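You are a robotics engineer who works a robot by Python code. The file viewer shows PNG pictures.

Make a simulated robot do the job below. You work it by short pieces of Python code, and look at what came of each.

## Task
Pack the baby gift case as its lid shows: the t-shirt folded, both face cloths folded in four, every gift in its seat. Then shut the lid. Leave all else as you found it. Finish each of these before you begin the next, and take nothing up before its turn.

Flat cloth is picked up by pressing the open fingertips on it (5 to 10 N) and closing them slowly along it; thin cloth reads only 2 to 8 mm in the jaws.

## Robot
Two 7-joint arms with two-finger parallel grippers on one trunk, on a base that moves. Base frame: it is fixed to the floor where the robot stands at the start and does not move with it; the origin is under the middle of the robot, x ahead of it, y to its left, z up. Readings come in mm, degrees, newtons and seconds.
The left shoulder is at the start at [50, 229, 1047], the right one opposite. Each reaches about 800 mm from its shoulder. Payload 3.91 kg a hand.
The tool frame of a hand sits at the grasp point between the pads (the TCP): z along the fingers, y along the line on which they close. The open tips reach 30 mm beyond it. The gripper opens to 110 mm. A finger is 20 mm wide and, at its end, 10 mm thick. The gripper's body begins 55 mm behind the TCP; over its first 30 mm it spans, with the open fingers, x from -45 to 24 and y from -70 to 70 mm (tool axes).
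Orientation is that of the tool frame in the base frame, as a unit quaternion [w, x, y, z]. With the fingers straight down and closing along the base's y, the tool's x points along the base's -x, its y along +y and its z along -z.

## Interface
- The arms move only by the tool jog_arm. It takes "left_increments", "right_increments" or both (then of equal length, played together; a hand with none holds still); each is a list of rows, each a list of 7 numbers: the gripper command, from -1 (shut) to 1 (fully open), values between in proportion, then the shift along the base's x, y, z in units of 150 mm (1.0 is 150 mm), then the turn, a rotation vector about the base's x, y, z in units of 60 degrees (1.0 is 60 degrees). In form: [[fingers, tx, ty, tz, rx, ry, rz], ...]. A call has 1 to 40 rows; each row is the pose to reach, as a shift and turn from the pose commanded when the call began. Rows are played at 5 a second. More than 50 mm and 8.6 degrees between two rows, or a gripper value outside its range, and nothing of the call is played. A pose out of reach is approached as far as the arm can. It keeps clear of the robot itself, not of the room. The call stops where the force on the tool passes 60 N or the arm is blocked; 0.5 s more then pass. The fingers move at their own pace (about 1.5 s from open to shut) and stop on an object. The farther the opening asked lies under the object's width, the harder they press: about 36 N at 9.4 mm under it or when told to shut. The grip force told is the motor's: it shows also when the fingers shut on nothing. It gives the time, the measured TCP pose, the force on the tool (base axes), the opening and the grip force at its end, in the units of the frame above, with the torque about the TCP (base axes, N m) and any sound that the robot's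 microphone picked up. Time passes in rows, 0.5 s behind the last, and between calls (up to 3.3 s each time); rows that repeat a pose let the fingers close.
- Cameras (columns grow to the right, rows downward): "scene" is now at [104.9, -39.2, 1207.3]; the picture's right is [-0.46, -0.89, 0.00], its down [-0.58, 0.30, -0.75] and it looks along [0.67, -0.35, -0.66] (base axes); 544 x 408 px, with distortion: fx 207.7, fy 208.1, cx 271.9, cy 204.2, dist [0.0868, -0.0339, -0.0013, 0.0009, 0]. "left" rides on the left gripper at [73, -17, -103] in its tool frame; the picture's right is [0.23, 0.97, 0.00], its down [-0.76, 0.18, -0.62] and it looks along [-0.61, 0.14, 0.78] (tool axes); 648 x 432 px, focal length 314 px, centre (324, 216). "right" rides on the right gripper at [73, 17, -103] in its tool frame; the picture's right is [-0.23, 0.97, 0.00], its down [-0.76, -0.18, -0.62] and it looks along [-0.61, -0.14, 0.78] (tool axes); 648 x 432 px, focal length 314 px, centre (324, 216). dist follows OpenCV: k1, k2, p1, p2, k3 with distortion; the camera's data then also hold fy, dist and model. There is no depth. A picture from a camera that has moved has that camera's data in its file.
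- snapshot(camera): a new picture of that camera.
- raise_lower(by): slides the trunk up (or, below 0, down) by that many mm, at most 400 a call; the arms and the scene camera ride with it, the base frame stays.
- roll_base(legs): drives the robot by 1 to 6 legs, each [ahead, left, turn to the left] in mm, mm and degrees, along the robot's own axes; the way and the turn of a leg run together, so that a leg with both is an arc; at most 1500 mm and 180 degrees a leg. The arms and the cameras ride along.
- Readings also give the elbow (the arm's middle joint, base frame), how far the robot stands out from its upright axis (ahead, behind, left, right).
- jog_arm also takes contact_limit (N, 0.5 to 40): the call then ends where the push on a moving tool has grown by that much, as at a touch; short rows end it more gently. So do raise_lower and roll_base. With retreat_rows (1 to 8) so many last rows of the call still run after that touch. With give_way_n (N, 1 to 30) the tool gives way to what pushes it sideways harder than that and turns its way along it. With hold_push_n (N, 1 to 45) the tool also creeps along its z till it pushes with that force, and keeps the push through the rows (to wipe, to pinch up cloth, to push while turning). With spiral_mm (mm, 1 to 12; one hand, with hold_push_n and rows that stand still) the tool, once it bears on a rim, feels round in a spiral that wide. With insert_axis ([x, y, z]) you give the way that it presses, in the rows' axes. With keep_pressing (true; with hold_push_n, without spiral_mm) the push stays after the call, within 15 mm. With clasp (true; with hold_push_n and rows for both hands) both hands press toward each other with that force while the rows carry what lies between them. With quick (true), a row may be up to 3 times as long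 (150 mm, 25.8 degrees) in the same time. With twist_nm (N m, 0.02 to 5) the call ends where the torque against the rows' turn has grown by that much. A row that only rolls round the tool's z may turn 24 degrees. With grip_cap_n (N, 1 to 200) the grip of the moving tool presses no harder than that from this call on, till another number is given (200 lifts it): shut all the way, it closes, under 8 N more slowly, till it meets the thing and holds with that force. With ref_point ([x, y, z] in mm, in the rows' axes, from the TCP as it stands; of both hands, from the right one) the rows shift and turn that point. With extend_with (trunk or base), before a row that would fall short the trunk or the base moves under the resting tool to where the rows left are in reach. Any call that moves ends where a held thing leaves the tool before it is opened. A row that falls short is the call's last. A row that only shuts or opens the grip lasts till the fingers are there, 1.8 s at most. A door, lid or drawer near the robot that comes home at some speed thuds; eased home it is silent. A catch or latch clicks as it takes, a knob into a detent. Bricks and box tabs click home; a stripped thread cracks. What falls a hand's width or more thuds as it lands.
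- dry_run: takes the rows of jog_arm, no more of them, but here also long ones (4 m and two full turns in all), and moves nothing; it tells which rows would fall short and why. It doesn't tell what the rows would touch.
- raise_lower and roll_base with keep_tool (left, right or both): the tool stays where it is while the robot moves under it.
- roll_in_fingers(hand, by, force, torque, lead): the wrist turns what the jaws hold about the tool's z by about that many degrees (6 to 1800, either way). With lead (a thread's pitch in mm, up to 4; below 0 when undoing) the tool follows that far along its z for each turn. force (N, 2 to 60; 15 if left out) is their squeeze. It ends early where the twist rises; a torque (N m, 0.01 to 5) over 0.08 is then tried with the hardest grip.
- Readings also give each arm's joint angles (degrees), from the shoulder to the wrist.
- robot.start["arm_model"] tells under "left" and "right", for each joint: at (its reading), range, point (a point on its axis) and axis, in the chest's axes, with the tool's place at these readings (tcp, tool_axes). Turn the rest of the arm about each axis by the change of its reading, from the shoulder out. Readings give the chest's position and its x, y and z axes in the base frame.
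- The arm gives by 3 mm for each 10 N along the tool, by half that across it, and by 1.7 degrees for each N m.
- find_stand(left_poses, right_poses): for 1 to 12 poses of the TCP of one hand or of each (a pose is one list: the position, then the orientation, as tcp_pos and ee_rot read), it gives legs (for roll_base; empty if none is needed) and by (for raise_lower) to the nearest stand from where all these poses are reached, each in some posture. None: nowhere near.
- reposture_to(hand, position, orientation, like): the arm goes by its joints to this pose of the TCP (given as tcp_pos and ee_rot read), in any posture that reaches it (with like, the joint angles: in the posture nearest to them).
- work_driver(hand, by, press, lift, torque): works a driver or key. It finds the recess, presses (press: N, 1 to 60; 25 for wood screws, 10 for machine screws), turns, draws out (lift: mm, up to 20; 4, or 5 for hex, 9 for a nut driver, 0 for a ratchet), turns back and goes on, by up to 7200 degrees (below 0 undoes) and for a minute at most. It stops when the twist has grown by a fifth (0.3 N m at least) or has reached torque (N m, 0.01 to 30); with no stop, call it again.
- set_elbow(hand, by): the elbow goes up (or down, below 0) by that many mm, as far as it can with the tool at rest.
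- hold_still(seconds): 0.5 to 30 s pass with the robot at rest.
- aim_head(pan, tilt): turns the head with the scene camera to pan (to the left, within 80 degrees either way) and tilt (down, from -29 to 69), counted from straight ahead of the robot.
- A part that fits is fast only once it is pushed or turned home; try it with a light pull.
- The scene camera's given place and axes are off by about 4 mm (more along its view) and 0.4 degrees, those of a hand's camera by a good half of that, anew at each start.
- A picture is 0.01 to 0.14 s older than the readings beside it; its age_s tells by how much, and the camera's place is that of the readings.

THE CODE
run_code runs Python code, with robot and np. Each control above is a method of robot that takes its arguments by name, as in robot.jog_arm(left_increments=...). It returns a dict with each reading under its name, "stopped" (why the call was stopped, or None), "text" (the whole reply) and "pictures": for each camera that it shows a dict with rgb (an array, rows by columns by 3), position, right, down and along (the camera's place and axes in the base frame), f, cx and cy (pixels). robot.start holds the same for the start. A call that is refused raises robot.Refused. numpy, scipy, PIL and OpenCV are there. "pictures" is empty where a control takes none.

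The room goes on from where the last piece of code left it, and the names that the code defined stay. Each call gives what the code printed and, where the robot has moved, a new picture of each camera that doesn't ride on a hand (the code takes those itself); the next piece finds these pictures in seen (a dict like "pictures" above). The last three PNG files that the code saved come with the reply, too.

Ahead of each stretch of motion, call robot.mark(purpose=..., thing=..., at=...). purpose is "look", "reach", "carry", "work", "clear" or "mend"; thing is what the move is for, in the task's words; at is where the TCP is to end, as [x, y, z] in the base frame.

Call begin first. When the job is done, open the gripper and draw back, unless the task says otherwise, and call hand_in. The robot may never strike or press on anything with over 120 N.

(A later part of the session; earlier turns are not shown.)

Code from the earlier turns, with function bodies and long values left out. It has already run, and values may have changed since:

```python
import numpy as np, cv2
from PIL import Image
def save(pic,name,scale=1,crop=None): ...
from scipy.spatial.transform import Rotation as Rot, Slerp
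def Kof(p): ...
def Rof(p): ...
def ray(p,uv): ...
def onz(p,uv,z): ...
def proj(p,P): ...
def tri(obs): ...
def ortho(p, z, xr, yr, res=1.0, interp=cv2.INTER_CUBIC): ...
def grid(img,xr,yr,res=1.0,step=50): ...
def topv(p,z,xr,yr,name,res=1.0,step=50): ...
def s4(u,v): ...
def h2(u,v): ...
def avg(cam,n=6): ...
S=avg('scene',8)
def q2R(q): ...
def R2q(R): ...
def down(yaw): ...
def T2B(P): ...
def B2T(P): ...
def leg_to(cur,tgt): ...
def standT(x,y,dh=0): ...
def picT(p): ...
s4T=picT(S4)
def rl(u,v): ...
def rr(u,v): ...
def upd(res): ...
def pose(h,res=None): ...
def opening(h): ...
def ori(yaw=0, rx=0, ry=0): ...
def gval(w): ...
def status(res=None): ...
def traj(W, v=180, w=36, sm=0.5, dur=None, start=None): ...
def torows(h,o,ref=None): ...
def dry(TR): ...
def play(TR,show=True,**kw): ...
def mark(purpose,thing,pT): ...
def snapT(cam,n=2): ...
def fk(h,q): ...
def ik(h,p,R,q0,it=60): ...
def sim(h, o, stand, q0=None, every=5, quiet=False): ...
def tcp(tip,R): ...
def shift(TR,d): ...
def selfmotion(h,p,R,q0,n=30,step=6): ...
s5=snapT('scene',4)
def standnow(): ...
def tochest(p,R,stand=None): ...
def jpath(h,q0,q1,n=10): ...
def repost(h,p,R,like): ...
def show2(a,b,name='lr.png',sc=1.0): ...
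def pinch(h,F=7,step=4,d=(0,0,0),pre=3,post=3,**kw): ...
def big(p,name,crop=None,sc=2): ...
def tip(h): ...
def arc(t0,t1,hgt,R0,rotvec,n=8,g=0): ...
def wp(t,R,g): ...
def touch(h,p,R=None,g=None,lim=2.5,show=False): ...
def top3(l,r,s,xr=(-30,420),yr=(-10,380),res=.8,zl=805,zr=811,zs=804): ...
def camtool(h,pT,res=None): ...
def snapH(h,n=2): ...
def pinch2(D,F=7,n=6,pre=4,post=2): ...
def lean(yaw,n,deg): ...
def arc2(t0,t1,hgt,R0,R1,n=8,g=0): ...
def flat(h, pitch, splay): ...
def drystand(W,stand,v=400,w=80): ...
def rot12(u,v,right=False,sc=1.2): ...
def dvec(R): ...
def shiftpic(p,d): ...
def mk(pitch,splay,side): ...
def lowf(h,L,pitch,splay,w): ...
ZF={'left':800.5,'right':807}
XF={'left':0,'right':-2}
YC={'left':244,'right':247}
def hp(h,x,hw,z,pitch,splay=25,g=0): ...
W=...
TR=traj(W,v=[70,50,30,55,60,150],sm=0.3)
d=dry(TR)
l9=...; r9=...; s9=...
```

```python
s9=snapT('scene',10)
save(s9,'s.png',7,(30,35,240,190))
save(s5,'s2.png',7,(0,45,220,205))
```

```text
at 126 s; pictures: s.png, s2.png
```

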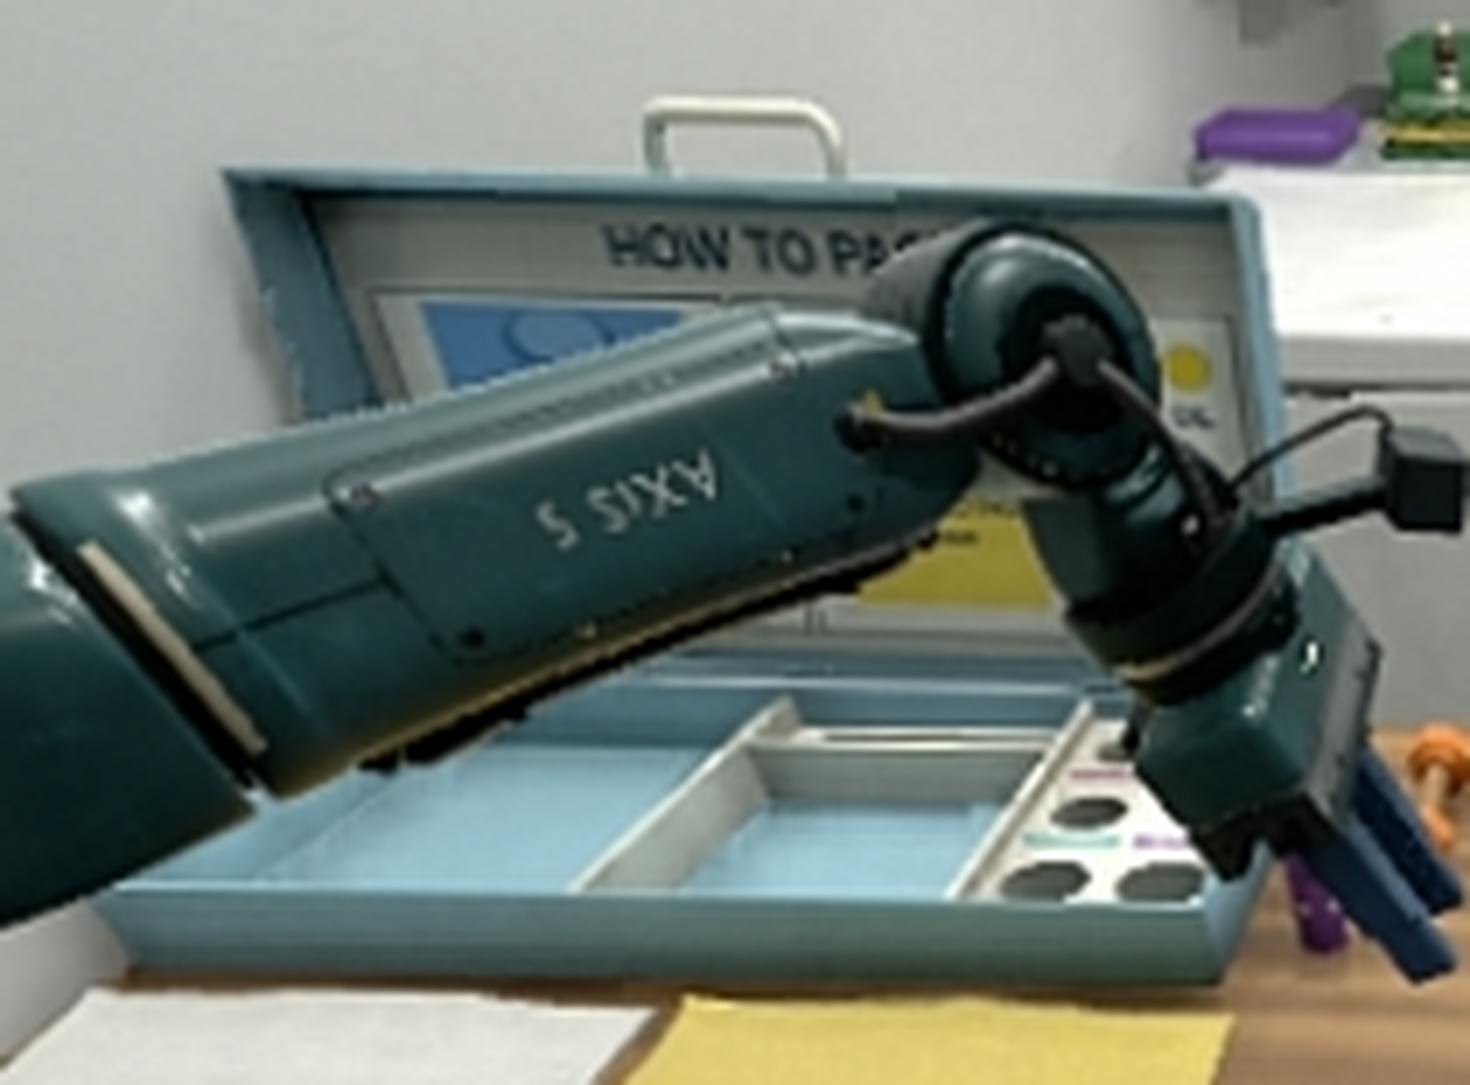

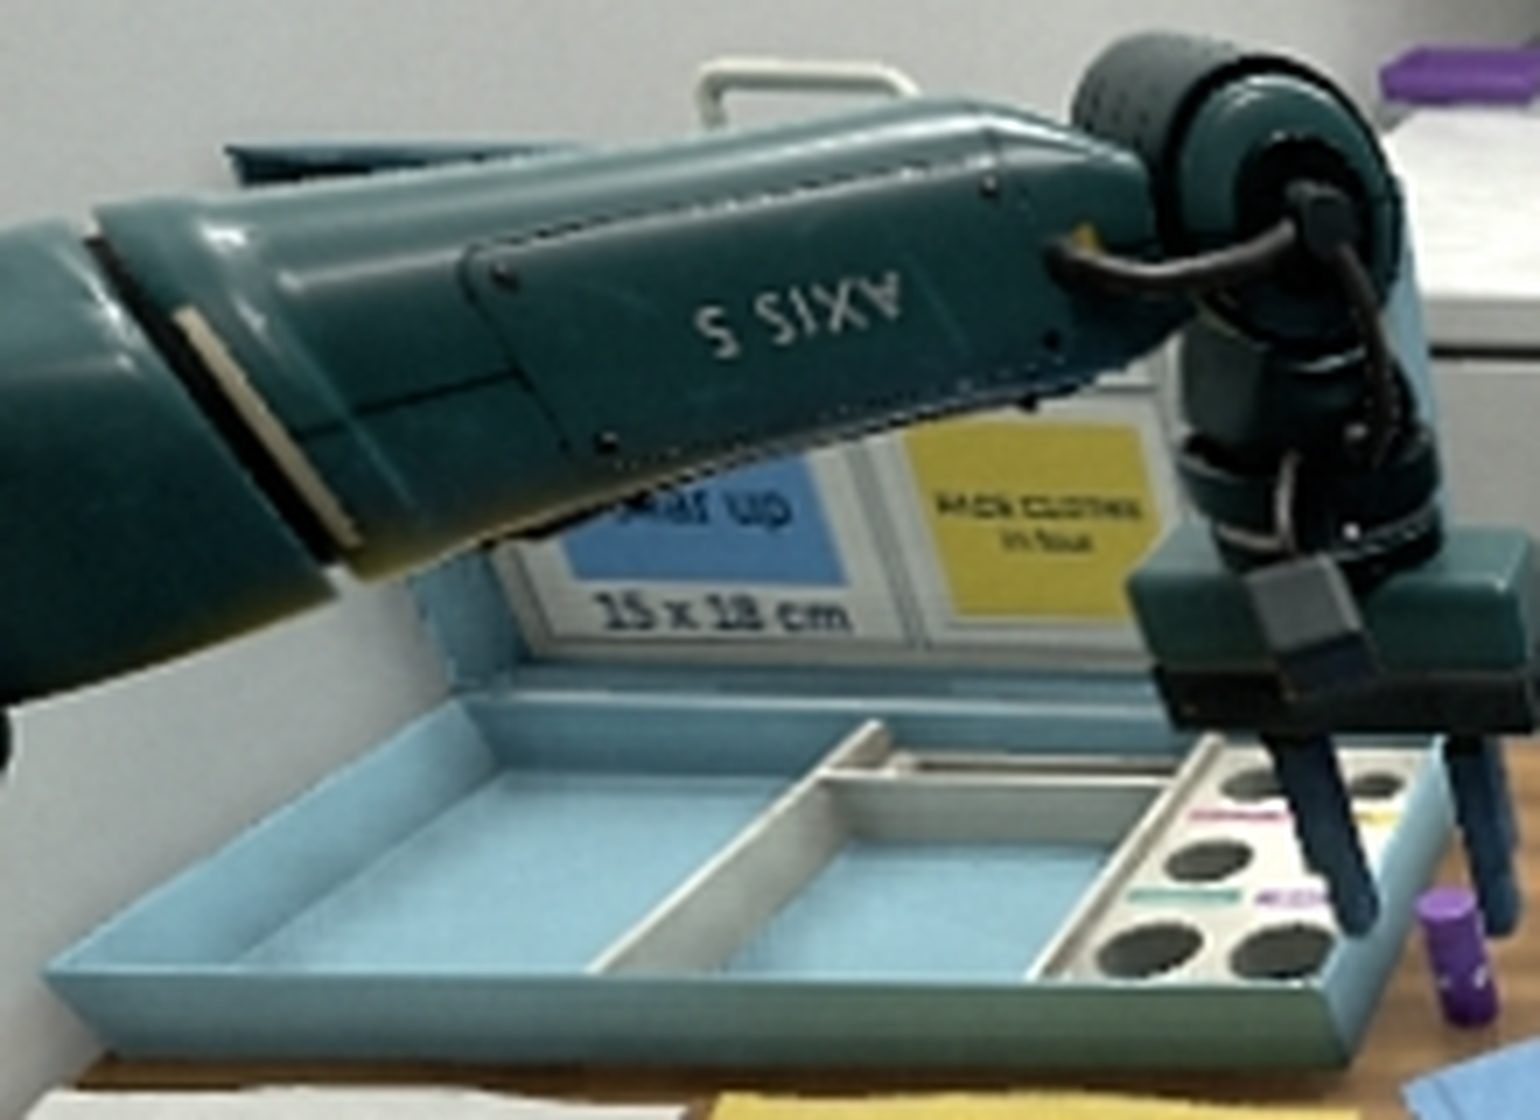

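```python
def cr(x0,y0,sc): return lambda u,v:(x0+(u+.5)/sc-.5,y0+(v+.5)/sc-.5)
A=cr(55,45,6); B=cr(0,45,7); C=cr(30,35,7); D0=cr(215,40,8)
s0T=picT(S)
pts={'lid TL':[(s4T,A(165,120)),(s5,B(226,148)),(s9,C(220,170)),(s0T,D0(428,88))],
'lid TR':[(s9,C(1250,198)),(s0T,D0(862,240))],
'box NL top':[(s4T,A(50,820)),(s5,B(44,972)),(s9,C(88,890)),(s0T,D0(34,520))],
'box NR top':[(s4T,A(1128,828)),(s5,B(1324,990)),(s9,C(1206,906)),(s0T,D0(197,817))],
'box NR bot':[(s4T,A(1118,897)),(s5,B(1348,1072)),(s9,C(1218,983)),(s0T,D0(207,884))],
'box FL top':[(s4T,A(333,592)),(s5,B(457,697)),(s0T,D0(352,487))],
'floor FL':[(s4T,A(365,657)),(s5,B(503,775)),(s0T,D0(347,548))],
'box FR top':[(s4T,A(1158,610)),(s0T,D0(622,748))],
'handle L':[(s4T,A(572,62)),(s5,B(708,66)),(s9,C(652,105)),(s0T,D0(592,70))],
'handle R':[(s4T,A(742,68)),(s9,C(828,112)),(s0T,D0(655,85))],
'div T':[(s4T,A(650,660)),(s5,B(820,776)),(s9,C(745,740)),(s0T,D0(357,600))]}
for k,o in pts.items():
    X,e=tri(o); print(k,X.round(),np.round(np.abs(e).max(),1))
xr=(250,650);yr=(430,1030)
Image.fromarray(np.vstack([grid(ortho(s4T,851,xr,yr,.7),xr,yr,.7),grid(ortho(s5,851,xr,yr,.7),xr,yr,.7)])).save('top.png')
```

```text
lid TL [ 595.  963. 1073.] 0.9
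lid TR [ 636.  474. 1062.] 0.8
box NL top [302. 958. 849.] 1.1
box NR top [300. 468. 848.] 1.1
box NR bot [302. 474. 805.] 0.6
box FL top [533. 961. 848.] 0.7
floor FL [527. 959. 809.] 0.7
box FR top [532. 471. 845.] 0.3
handle L [ 620.  756. 1098.] 0.9
handle R [ 619.  671. 1098.] 0.4
div T [473. 758. 841.] 0.9
at 126 s; pictures: top.png
```

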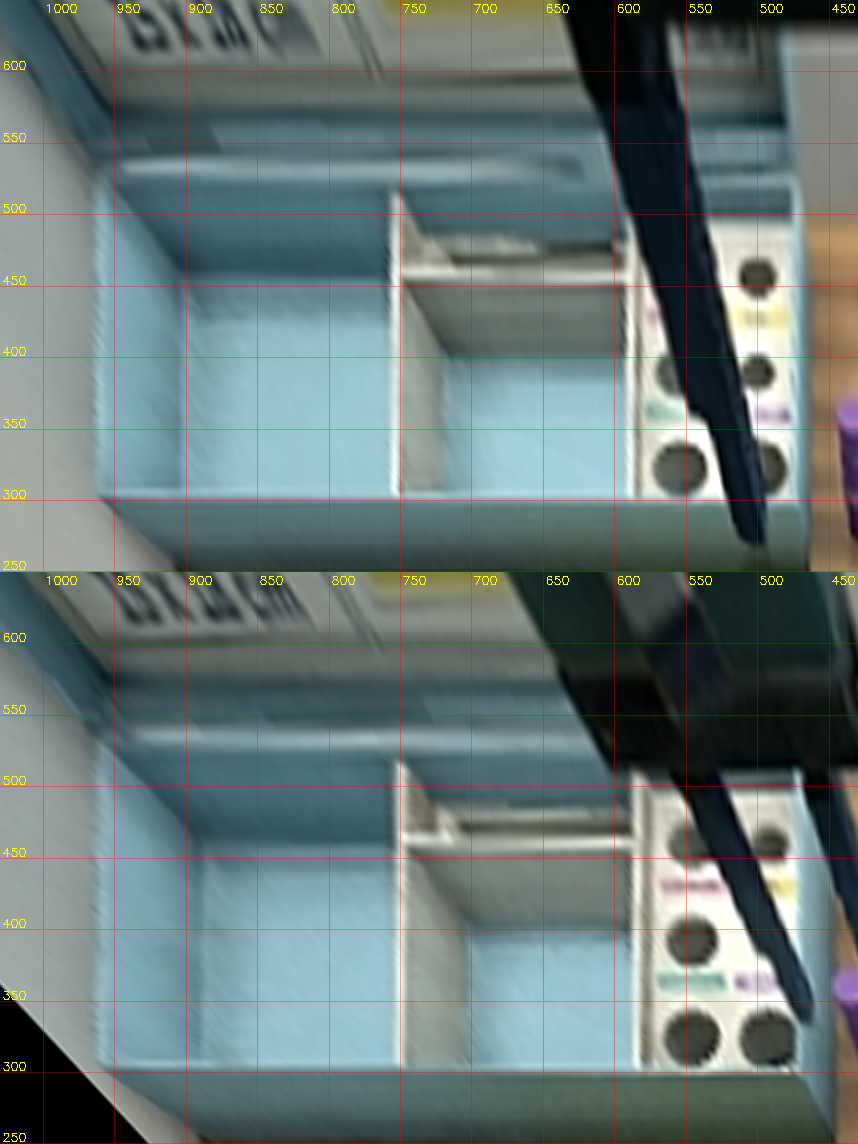

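```python
def gor(pitch,turn,splay):
    return Rot.from_euler('y',-pitch,degrees=True)*Rot.from_euler('z',turn,degrees=True)*Rot.from_euler('x',-splay,degrees=True)*ori(90)
def upf(h,U,pitch,splay,w):
    R=flat(h,pitch,splay); c=np.array([np.cos(np.radians(pitch)),0,np.sin(np.radians(pitch))])
    return wp(np.array(U,float)-c*w/2,R,w)
SP=20
Wc1=[upf('left',[90,262,880],30,SP,90),upf('left',[74,246,826],42,SP,110)]
Wc2=[upf('left',[74,246,808],42,SP,110),upf('left',[36,246,808],42,SP,60),upf('left',[6,246,808],42,SP,22),upf('left',[-1,246,808],42,SP,0)]
Wl=[wp([10,246,850],gor(38,0,SP),0),wp([60,246,930],gor(25,0,SP),0),wp([100,260,985],gor(12,0,SP),0)]
st1=standnow()
TR=traj({'left':Wc1+Wc2+Wl}); dry(TR)
q=sim('left',TR['left'],st1,every=4)
print('--- trunk +150, turn')
st2=(st1[0],st1[1],0,st1[3]+150)
s0={'left':(Wl[-1][0]+[0,0,150],Wl[-1][1],0)}
Wt=[wp([140,400,1085],gor(15,60,SP),0),wp([190,560,1075],gor(20,120,SP),0),wp([215,665,1065],gor(25,180,SP),0)]
TR=traj({'left':Wt},start=s0); q=sim('left',TR['left'],st2,q,every=4)
print('--- base')
st3=(-215,432,0,st2[3]); dB=np.array([st3[0]-st2[0],st3[1]-st2[1],0])
s0={'left':(Wt[-1][0]+dB,Wt[-1][1],0)}
Rf=gor(28,180,SP)
Wd=[wp([505,856,1010],Rf,0),wp([505,856,960],Rf,0),wp([472,856,940],Rf,0),wp([430,856,905],Rf,0),wp([392,856,865],Rf,0),wp([358,856,820],Rf,0),wp([330,856,900],Rf,20)]
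TR=traj({'left':Wd},start=s0); q=sim('left',TR['left'],st3,q,every=2)
```

```text
dry 24 rows: every row is in reach
left 0 [179. 343. 925.] q [94, 31, -88, 74, -75, 72, -50] err 0.0 0.0 elb [ -80.  612. 1068.] wr [ 152.  422. 1096.]
left 4 [ 74. 291. 893.] q [97, 37, -97, 112, -105, 59, -14] err 0.1 0.0 elb [ -98.  643. 1075.] wr [  -0.  359. 1054.]
left 8 [ 13. 257. 805.] q [84, 31, -108, 126, -153, 66, 17] err 0.0 0.0 elb [ -81.  612. 1015.] wr [-105.  322.  939.]
left 12 [ -9. 256. 812.] q [84, 30, -108, 131, -155, 71, 19] err 0.1 0.0 elb [ -80.  610. 1014.] wr [-129.  321.  945.]
left 16 [-12. 256. 851.] q [88, 31, -102, 133, -144, 72, 16] err 0.0 0.0 elb [ -81.  615. 1035.] wr [-127.  321.  988.]
left 20 [ 57. 260. 966.] q [102, 31, -89, 110, -95, 70, -12] err 0.1 0.0 elb [ -87.  615. 1107.] wr [ -10.  325. 1131.]
left 23 [  94.  270. 1013.] q [105, 27, -85, 91, -79, 79, -26] err 0.3 0.1 elb [ -81.  595. 1122.] wr [  57.  335. 1187.]
--- trunk +150, turn
left 0 [  95.  274. 1161.] q [105, 28, -85, 92, -79, 78, -25] err 0.0 0.0 elb [ -83.  598. 1271.] wr [  56.  339. 1335.]
left 4 [ 107.  330. 1139.] q [104, 38, -88, 101, -89, 72, 0] err 0.0 0.0 elb [-109.  647. 1261.] wr [  38.  389. 1306.]
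left 8 [ 122.  393. 1115.] q [103, 47, -92, 108, -101, 69, 28] err 0.0 0.0 elb [-136.  684. 1248.] wr [  25.  431. 1274.]
left 12 [ 142.  463. 1106.] q [102, 53, -93, 108, -111, 70, 52] err 0.0 0.0 elb [-158.  707. 1238.] wr [  29.  472. 1258.]
left 16 [ 165.  533. 1100.] q [100, 56, -94, 103, -117, 73, 74] err 0.0 0.0 elb [-169.  717. 1230.] wr [  49.  510. 1249.]
left 20 [ 182.  587. 1096.] q [98, 55, -93, 95, -119, 78, 95] err 0.3 0.1 elb [-166.  715. 1225.] wr [  77.  540. 1247.]
left 24 [ 197.  634. 1092.] q [97, 53, -91, 84, -118, 82, 113] err 0.0 0.0 elb [-156.  707. 1222.] wr [ 111.  572. 1250.]
left 27 [ 203.  655. 1091.] q [96, 52, -90, 77, -116, 83, 121] err 0.0 0.0 elb [-150.  702. 1221.] wr [ 128.  590. 1252.]
--- base
left 0 [ 401.  845. 1087.] q [96, 51, -90, 75, -117, 82, 120] err 0.1 0.0 elb [  46.  888. 1219.] wr [ 325.  779. 1248.]
left 2 [ 444.  845. 1062.] q [93, 43, -90, 62, -117, 75, 117] err 0.0 0.0 elb [  74.  859. 1210.] wr [ 364.  780. 1222.]
left 4 [ 485.  846. 1019.] q [88, 34, -90, 45, -117, 67, 112] err 0.0 0.0 elb [ 103.  817. 1189.] wr [ 402.  781. 1177.]
left 6 [465. 846. 969.] q [83, 38, -92, 53, -120, 63, 119] err 0.0 0.0 elb [  89.  837. 1168.] wr [ 381.  781. 1127.]
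left 8 [415. 846. 926.] q [80, 48, -94, 70, -126, 62, 130] err 0.0 0.0 elb [  55.  876. 1156.] wr [ 331.  781. 1083.]
left 10 [369. 846. 877.] q [74, 53, -97, 80, -132, 60, 139] err 0.0 0.0 elb [  30.  896. 1142.] wr [ 285.  781. 1035.]
left 12 [336. 846. 876.] q [74, 58, -98, 89, -135, 62, 144] err 0.0 0.0 elb [   7.  914. 1146.] wr [ 252.  781. 1033.]
left 14 [319. 846. 918.] q [78, 63, -96, 97, -133, 67, 142] err 0.0 0.0 elb [ -11.  929. 1163.] wr [ 235.  781. 1075.]
left 15 [317. 846. 925.] q [78, 64, -96, 98, -133, 68, 142] err 0.1 0.0 elb [ -14.  931. 1165.] wr [ 233.  781. 1082.]
at 126 s; pictures: scene
```

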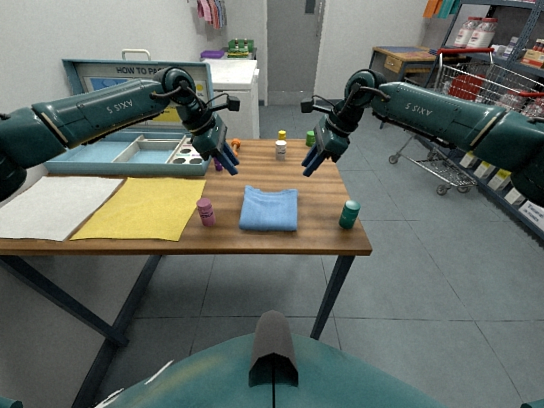

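```python
mark('reach','t-shirt (folded edge)',Wc1[-1][0])
W={'left':Wc1,'right':[([80,20,975],Rot.from_euler('x',10,degrees=True)*ori(-45),30),([-20,-30,985],ori(-15),30)]}
TR=traj(W)
d=dry(TR)
if 'short' not in d['text']:
    play(TR,show=False)
    p,R,g=upf('left',[74,246,798],42,SP,110)
    touch('left',p,R,110,lim=2.5,show=True)
    l9=snapH('left'); big(l9,'l.png')
    p,R=pose('left'); print('upper tip',p+R.apply([0,-55,30]))
```

```text
dry 14 rows: every row is in reach
t 129.8 stopped stopped in row 1 (left hand): the force on the tool changed by as much as was asked; the commanded pose now lies on the row's line, as far along as the tool got
left p [ 22.1 265.4 859.5] z [ 0.59 -0.34 -0.73] y [-0.77  0.01 -0.63] F [0.3 1.8 4.4] open 109.7 gf 0.1 elb [ -88.  628. 1043.] q [90, 34, -100, 128, -139, 67, 9]
right p [ 11.3 -14.3 982.3] z [-0.01  0.05 -1.  ] y [0.41 0.91 0.04] F [-0.   0.1  0.1] open 28.2 gf 0.1 elb [-182. -239. 1094.] q [104, 58, -84, 107, -75, 102, -104]
base [-408.  241.] -0.2 chest z 1048.5 out [500.0, 300.0, 450.0, 550.0]
  >> left joints allow a turn about the tool's z of: [240.0, -210.0]
  >> stops so far: 1, the hardest at 68 N
  >> stopped in row 1 (left hand): the force on the tool changed by as much as was asked; the commanded pose now lies on the row's line, as far along as the tool got
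upper tip [ 82.47281442 254.72276447 872.42409614]
at 130 s; hardest force stop 68 N; pictures: scene, l.png
```

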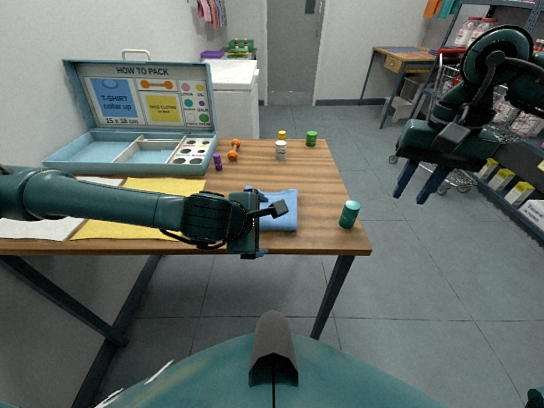

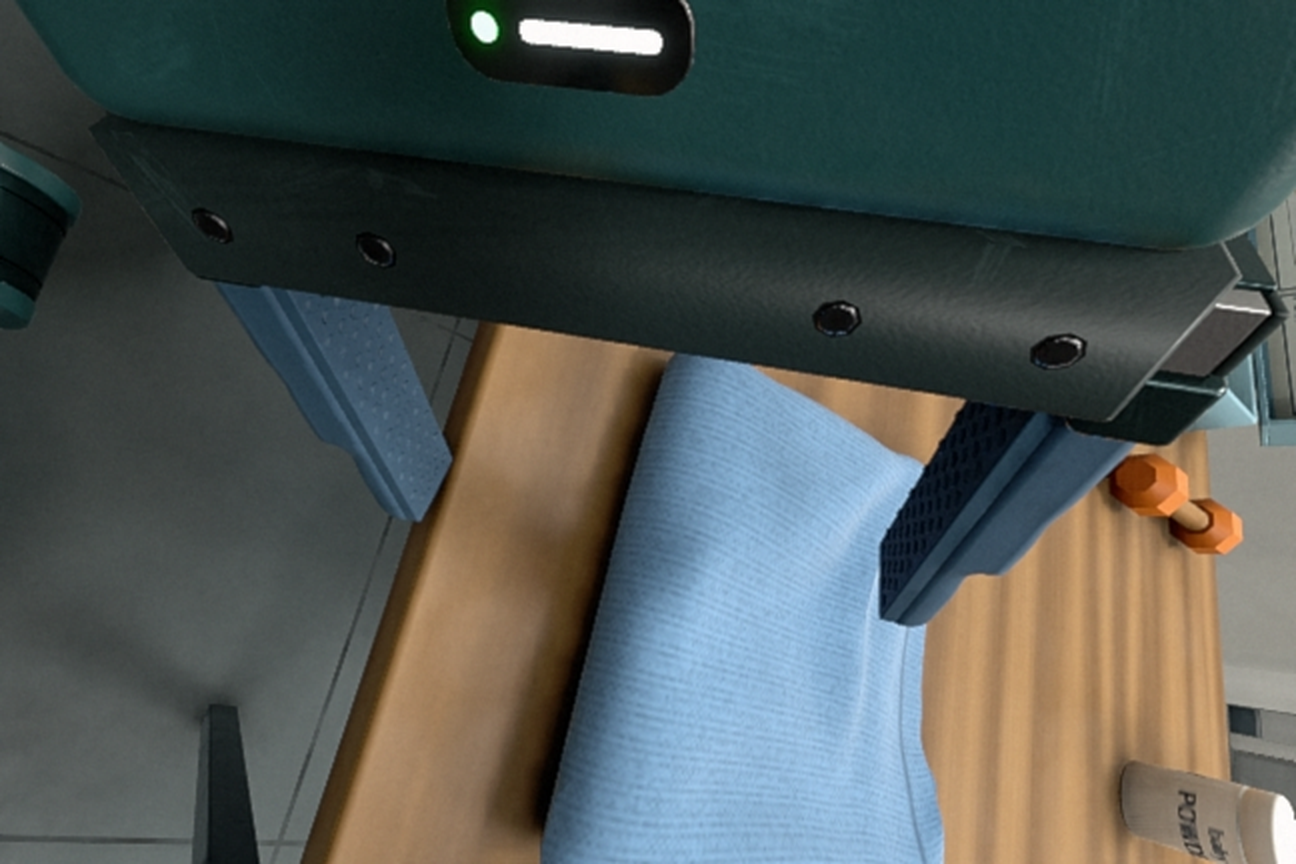

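```python
def boxpts(x,y,z,n=(3,3,3)):
    return np.array(np.meshgrid(np.linspace(*x,n[0]),np.linspace(*y,n[1]),np.linspace(*z,n[2]))).reshape(3,-1).T
def handpts(h,w):
    P={}
    f=np.vstack([boxpts((-10,10),(w/2,w/2+10),(12,30),(3,2,4)),boxpts((-12,12),(w/2,w/2+19),(-55,12),(3,2,9))])
    P['fing']=np.vstack([f,f*[1,-1,1]])
    P['body']=np.vstack([boxpts((-45,24),(-72,72),(-85,-55),(6,11,3)),boxpts((-55,30),(-75,75),(-120,-85),(5,9,3)),boxpts((-50,50),(-50,50),(-235,-120),(4,4,5))])
    cy=-17 if h=='left' else 17
    P['cam']=boxpts((55,105),(cy-25,cy+25),(-135,-88),(4,4,4))
    return P
def sdbox(P,lo,hi):
    q=np.maximum(np.array(lo)-P,P-np.array(hi)); return np.linalg.norm(np.maximum(q,0),axis=1)+np.minimum(q.max(1),0)
def sdcyl(P,c,r,z0,z1):
    q=np.c_[np.linalg.norm(P[:,:2]-c,axis=1)-r,np.maximum(z0-P[:,2],P[:,2]-z1)]; return np.linalg.norm(np.maximum(q,0),axis=1)+np.minimum(q.max(1),0)
BOT={'pink':((85,408),18,72),'teal':((82,49),21,66),'purple':((340,424),13,62),'white':((420,213),21,76),'yellow':((490,195),15,72),'green':((530,82),23,58),'rat1':((425,392),22,42),'rat2':((515,392),22,42)}
HINGE=np.array([535,848.]); LID={'ang':105}
def obst(P,h):
    P=P-[XF[h],0,ZF[h]-800.5]; o={}
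    o['table']=sdbox(P,(0,10,780),(590,988,800.5))
    o['wall']=993-P[:,1]
    ws=[((300,466,800),(306,962,847)),((527,466,800),(534,962,847)),((300,466,800),(534,473,847)),((300,955,800),(534,962,847)),((300,753,800),(534,761,841)),((300,587,800),(534,595,841)),((466,587,800),(474,761,841))]
    o['case']=np.min([sdbox(P,a,b) for a,b in ws],0)
    if LID['ang'] is not None:
        a=np.radians(LID['ang']); e1=np.array([-np.cos(a),np.sin(a)]); e2=np.array([np.sin(a),np.cos(a)])
        d=P[:,[0,2]]-HINGE; Q=np.c_[d@e1,P[:,1],d@e2]
        ls=[((0,466,42),(234,962,47)),((229,466,0),(234,962,47)),((0,466,0),(234,472,47)),((0,956,0),(234,962,47)),((234,668,12),(270,760,28))]
        o['lid']=np.min([sdbox(Q,a,b) for a,b in ls],0)
    for k,(c,r,hh) in BOT.items(): o[k]=sdcyl(P,np.array(c),r,800,800.5+hh)
    return o
def clear(TR,thr=15):
    ok=True
    for h,o in TR.items():
        best={}
        seq=[(pose(h)[0],pose(h)[1],opening(h))]+list(o)
        for i in range(1,len(seq)):
            for a in (0.33,0.66,1.0):
                p=seq[i-1][0]*(1-a)+seq[i][0]*a; R=seq[i][1] if a==1 else Slerp([0,1],Rot.concatenate([seq[i-1][1],seq[i][1]]))(a); w=seq[i-1][2]*(1-a)+seq[i][2]*a
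                for part,pp in handpts(h,w).items():
                    for k,d in obst(R.apply(pp)+p,h).items():
                        m=d.min()
                        if m<best.get((part,k),(thr,0))[0]: best[(part,k)]=(round(float(m),1),i)
        print('clear',h,len(o),best)
    return best
def good(TR):
    return 'short' not in dry(TR)['text']
W={'left':[upf('left',[68,250,878],41,SP,110),upf('left',[67,247,845],42,SP,110),upf('left',[74,246,828],42,SP,110)]}
TR=traj(W,v=70,sm=0.3); clear(TR)
clear(traj({'left':W['left']+Wc2},v=70,sm=0.3)); dry(TR)
```

```text
clear left 7 {('fing', 'table'): (1.5, 1)}
clear left 16 {('fing', 'table'): (1.6, 1)}
dry 7 rows: every row is in reach
at 130 s; pictures: scene
```

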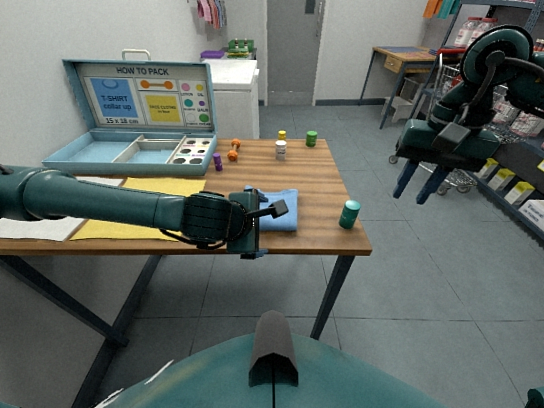

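```python
mark('mend','t-shirt (folded edge)',W['left'][-1][0])
res=play(TR,show=False)
if not res['stopped']:
    p,R,g=upf('left',[74,246,798],42,SP,110)
    touch('left',p,R,110,lim=2.5,show=False)
status()
l9=snapH('left'); big(l9,'l.png')
p,R=pose('left'); print('upper tip',p+R.apply([0,-55,30]))
```

```text
t 133.4 stopped stopped in row 7 (left hand): the force on the tool changed by as much as was asked; the commanded pose now lies on the row's line, as far along as the tool got
left p [ 15.6 256.2 793.5] z [ 0.63 -0.35 -0.69] y [-0.74 -0.01 -0.67] F [0.3 0.5 1.4] open 110.0 gf 0.3 elb [-86. 613. 995.] q [80, 31, -106, 125, -157, 66, 15]
right p [ 11.5 -14.3 982.5] z [-0.01  0.05 -1.  ] y [0.41 0.91 0.04] F [ 0.  -0.1  0.3] open 28.2 gf 0.0 elb [-182. -239. 1094.] q [104, 58, -84, 107, -75, 102, -104]
base [-408.  241.] -0.2 chest z 1047.7 out [490.0, 300.0, 440.0, 540.0]
  >> left joints allow a turn about the tool's z of: [240.0, -190.0]
  >> stops so far: 1, the hardest at 68 N
  >> stopped in row 7 (left hand): the force on the tool changed by as much as was asked; the commanded pose now lies on the row's line, as far along as the tool got
upper tip [ 75.20375599 246.22637116 809.83987973]
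at 133 s; pictures: scene, l.png
```

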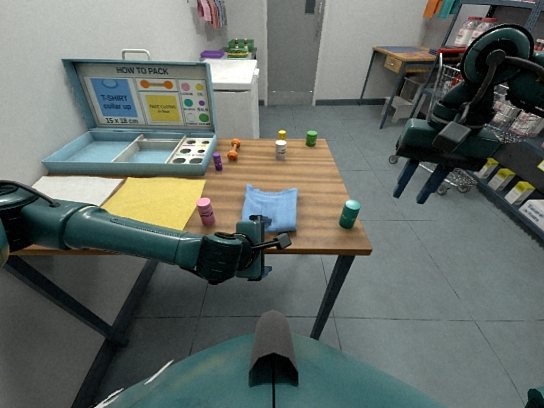

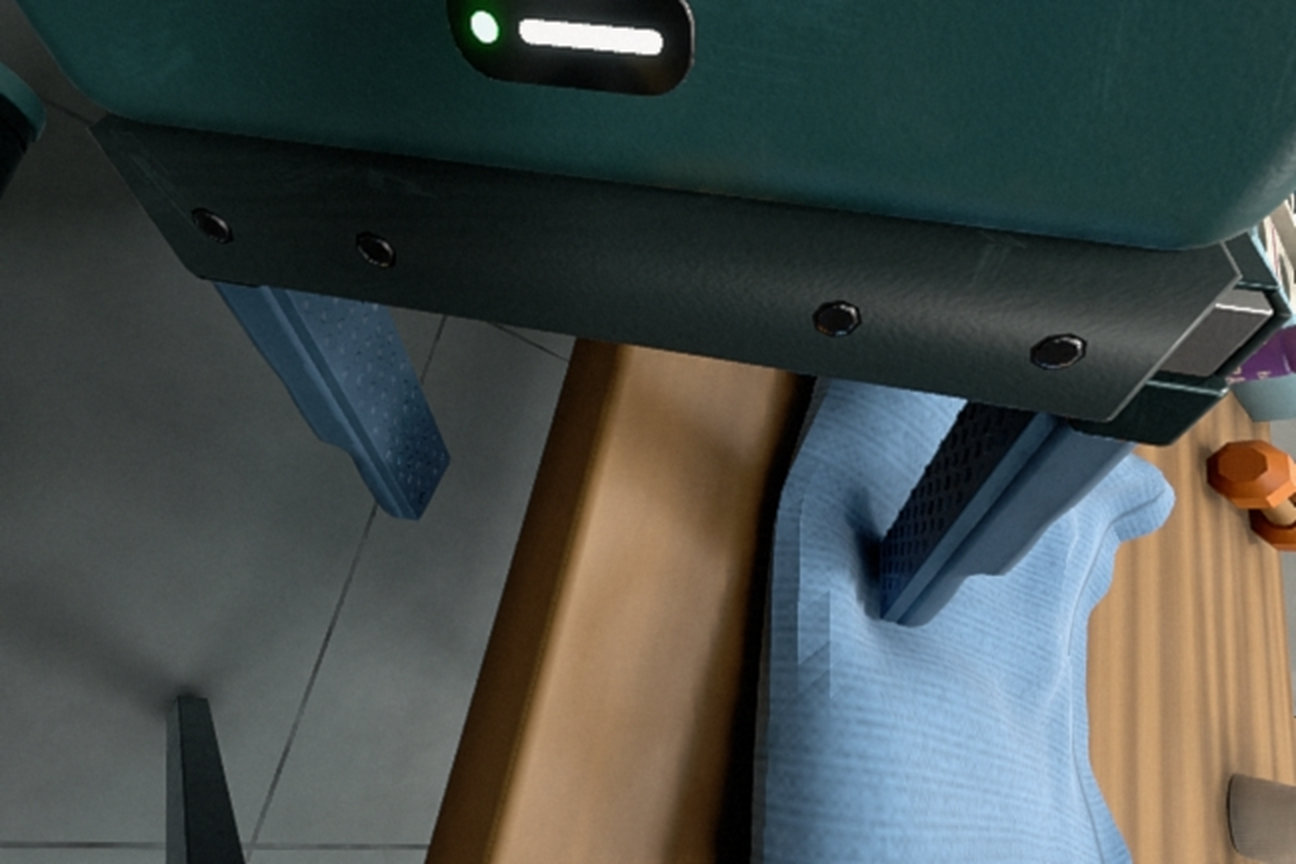

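```python
W={'left':[upf('left',[75,246,808.6],42,SP,110),upf('left',[36,246,808.4],42,SP,64),upf('left',[14,246,808.4],42,SP,36)]}
TR=traj(W,v=35,sm=0.3); clear(TR)
mark('work','t-shirt (draw the fold over the edge)',W['left'][-1][0])
if good(TR): play(TR)
l9=snapH('left'); big(l9,'l.png'); s9=snapT('scene',4); topv(s9,808,(-80,250),(100,400),'top.png',.5,25)
p,R=pose('left'); print('upper tip',p+R.apply([0,-opening('left')/2,30]))
```

```text
clear left 8 {('fing', 'table'): (5.4, 8)}
dry 8 rows: every row is in reach
t 135.3 stopped None
left p [-17.4 257.1 817.7] z [ 0.63 -0.34 -0.7 ] y [-0.74  0.   -0.67] F [1.5 0.  2.6] open 36.3 gf 1.8 elb [ -84.  613. 1002.] q [82, 31, -104, 132, -154, 74, 17]
right p [ 11.5 -14.4 982.4] z [-0.01  0.05 -1.  ] y [0.41 0.91 0.04] F [0.1 0.1 0.1] open 28.2 gf 0.1 elb [-182. -239. 1094.] q [104, 58, -84, 107, -75, 102, -104]
base [-408.  241.] -0.2 chest z 1047.7 out [470.0, 300.0, 440.0, 550.0]
  >> left joints allow a turn about the tool's z of: [250.0, -190.0]
  >> stops so far: 1, the hardest at 68 N
upper tip [ 14.98938145 246.74721439 808.91833274]
at 135 s; pictures: scene, l.png, top.png
```

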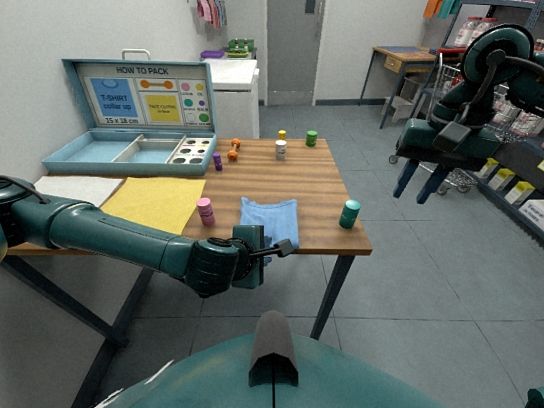

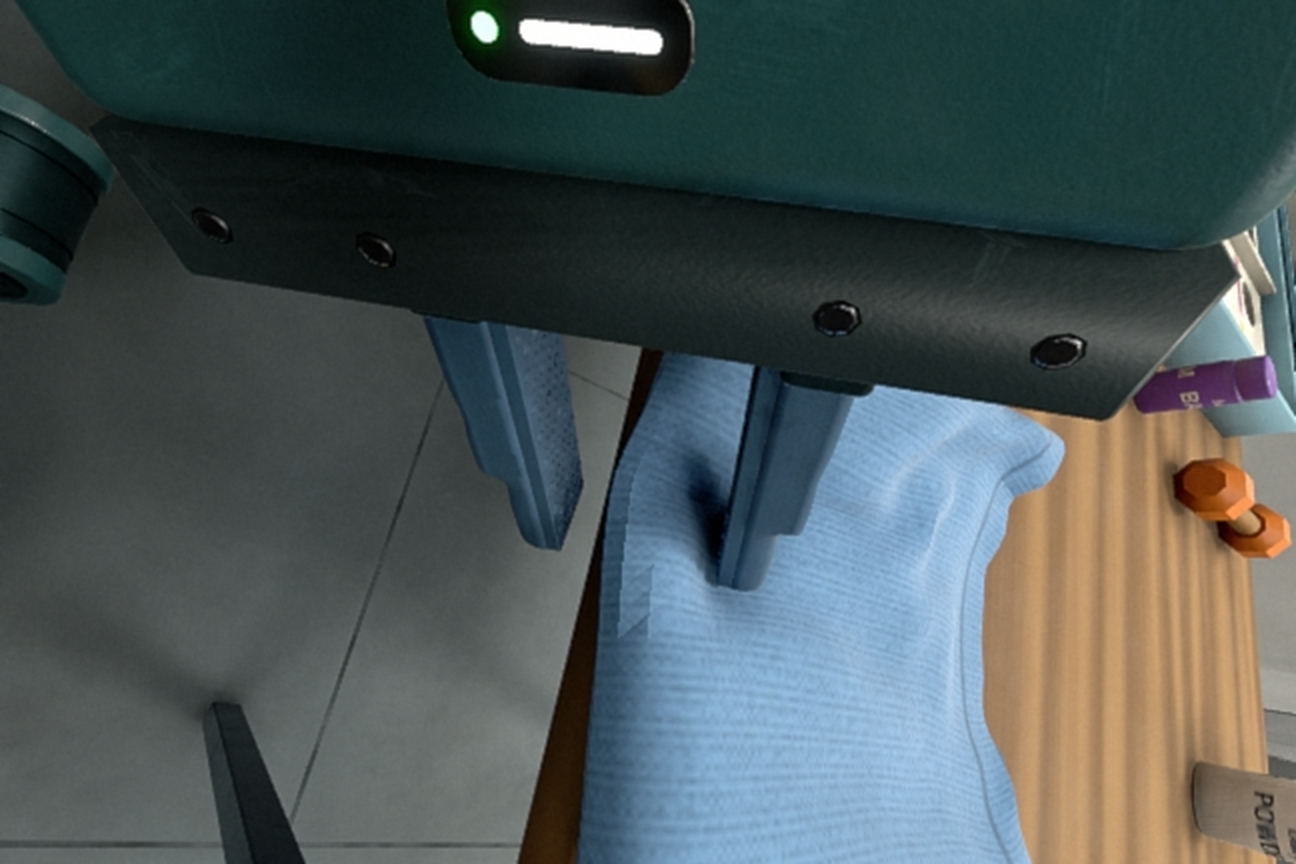

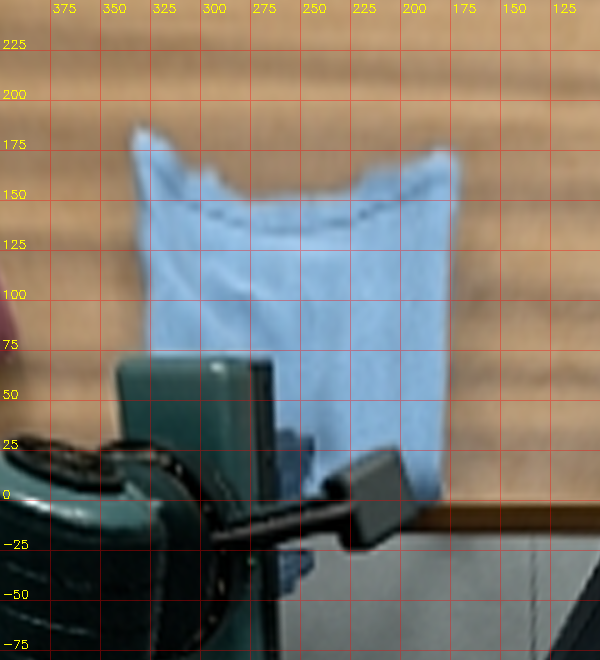

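```python
W={'left':[upf('left',[3,246.5,808.4],42,SP,20),upf('left',[-4,246.5,809],42,SP,8),upf('left',[-7,246.5,808],42,SP,0)]}
TR=traj(W,v=20,sm=0.2); TR['left']+=[TR['left'][-1]]*2; clear(TR)
mark('work','t-shirt (grip the folded edge)',W['left'][-1][0])
if good(TR): play(TR)
l9=snapH('left'); big(l9,'l.png')
```

```text
clear left 7 {('fing', 'table'): (5.5, 2)}
dry 7 rows: every row is in reach
t 136.8 stopped None
left p [-26.9 256.2 829.3] z [ 0.63 -0.34 -0.7 ] y [-0.75 -0.   -0.67] F [1.7 0.3 3.2] open 5.9 gf 24.1 elb [ -83.  612. 1006.] q [82, 31, -103, 135, -153, 76, 17]
right p [ 11.5 -14.4 982.5] z [-0.01  0.05 -1.  ] y [0.41 0.91 0.04] F [-0.   0.1  0.1] open 28.2 gf 0.1 elb [-182. -239. 1094.] q [104, 58, -84, 107, -75, 102, -104]
base [-408.  241.] -0.2 chest z 1047.7 out [470.0, 300.0, 440.0, 550.0]
  >> left joints allow a turn about the tool's z of: [250.0, -190.0]
  >> stops so far: 1, the hardest at 68 N
at 137 s; pictures: scene, l.png
```

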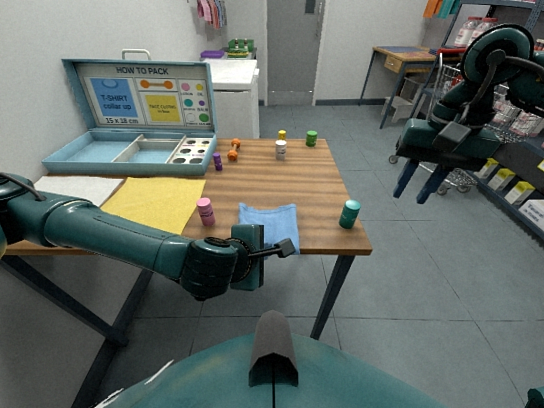

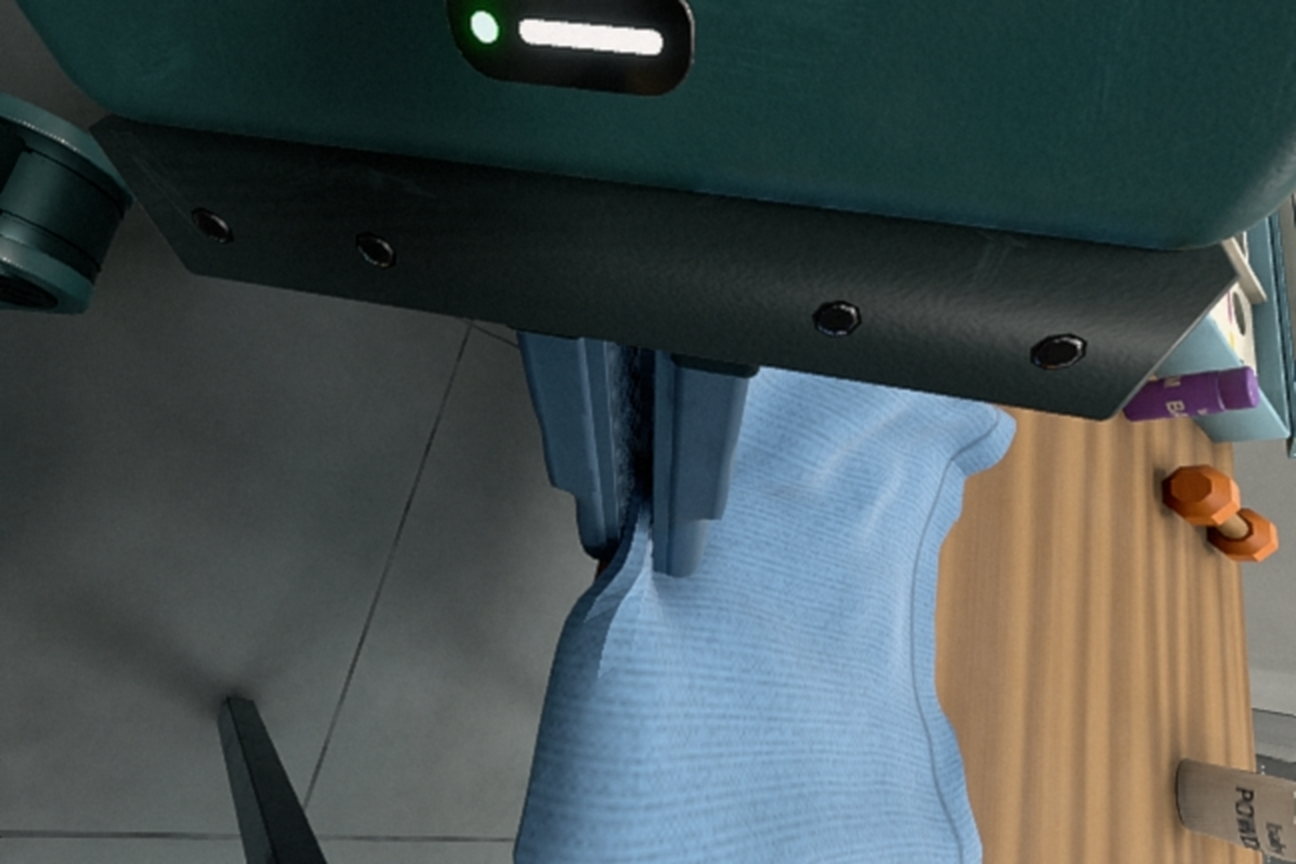

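```python
Wl=[wp([0,246,850],gor(38,0,SP),0),wp([50,246,930],gor(28,0,SP),0),wp([95,250,985],gor(20,0,SP),0)]
TR=traj({'left':Wl},v=110); clear(TR)
mark('carry','t-shirt',Wl[-1][0])
if good(TR): play(TR)
l9=snapH('left'); r9=snapH('right'); s9=snapT('scene',4); show2(l9,r9,sc=1.2); save(s9,'s.png',6,(170,100,370,270))
```

```text
clear left 13 {('fing', 'table'): (8.9, 1)}
dry 13 rows: every row is in reach
t 140.0 stopped None
left p [  85.   259.3 1010.6] z [ 0.32 -0.34 -0.89] y [-0.94  0.   -0.34] F [ 0.3  0.4 -0.8] open 4.7 gf 36.2 elb [ -80.  597. 1111.] q [102, 28, -81, 98, -89, 78, -21]
right p [ 11.7 -14.3 982.5] z [-0.01  0.05 -1.  ] y [0.41 0.91 0.04] F [-0.3 -0.   0. ] open 28.2 gf 0.0 elb [-182. -239. 1094.] q [104, 58, -84, 107, -75, 102, -104]
base [-408.  241.] -0.2 chest z 1049.0 out [530.0, 300.0, 420.0, 550.0]
  >> left joints allow a turn about the tool's z of: [150.0, -190.0]
  >> stops so far: 1, the hardest at 68 N
at 140 s; pictures: scene, lr.png, s.png
```

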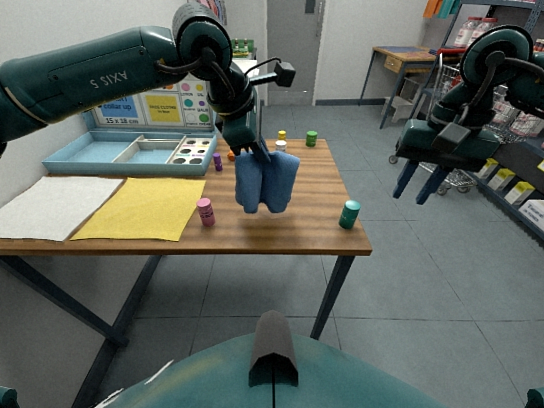

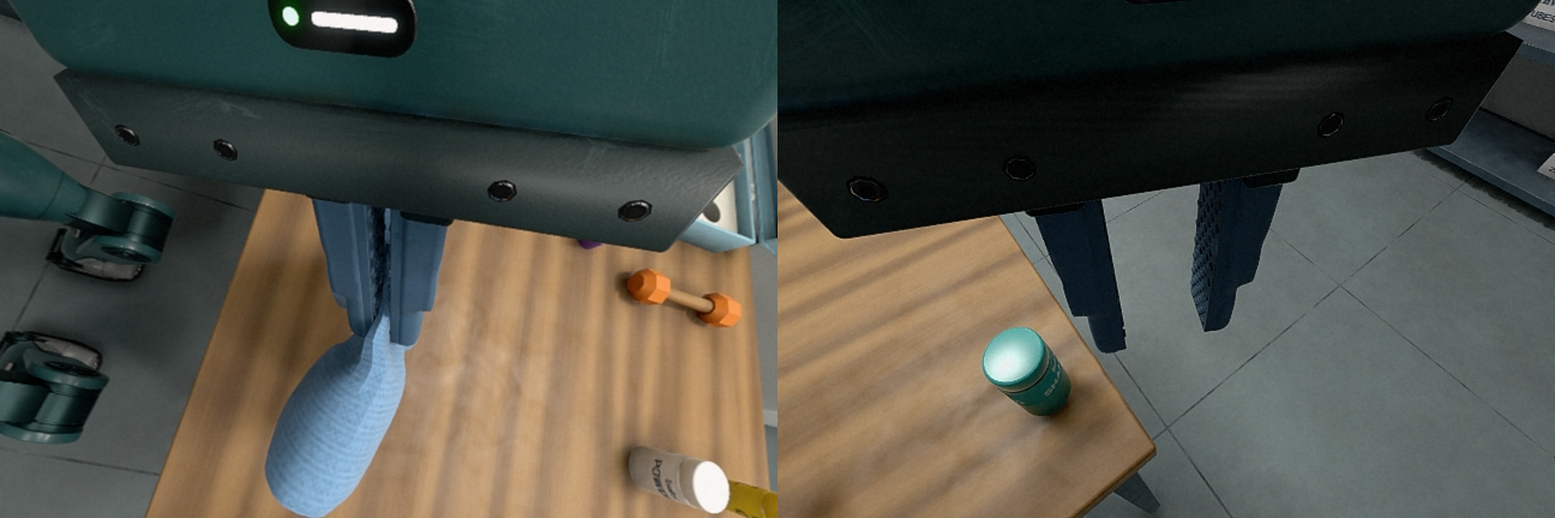

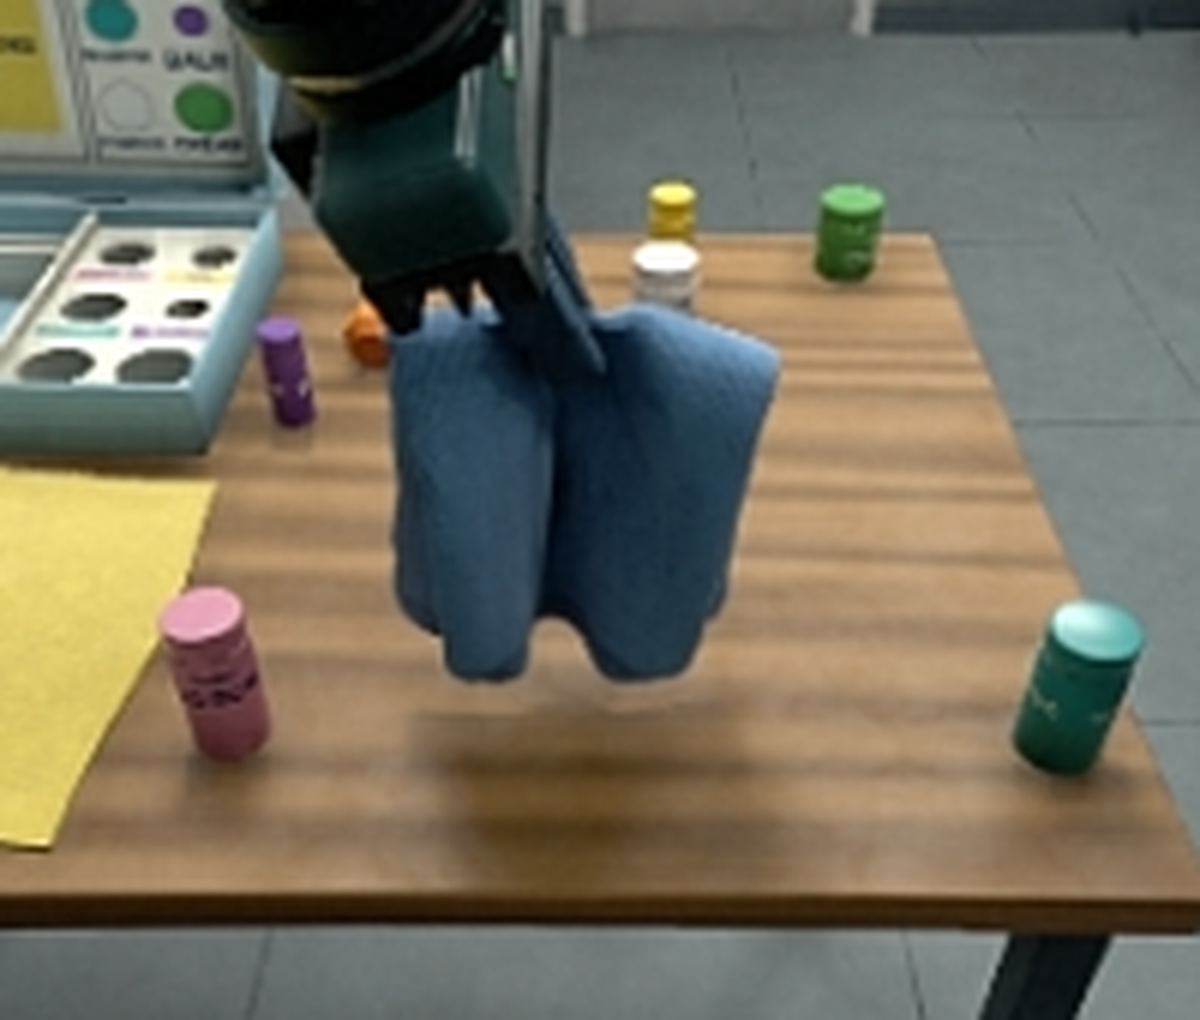

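```python
s9=snapT('scene',16)
im=s9['rgb'][140:225,222:312].astype(float)/255
im=np.clip(im*1.9,0,1)**0.7
Image.fromarray((im*255).astype(np.uint8)).resize((990,935),Image.BICUBIC).save('s.png')
```

```text
at 144 s; pictures: s.png
```

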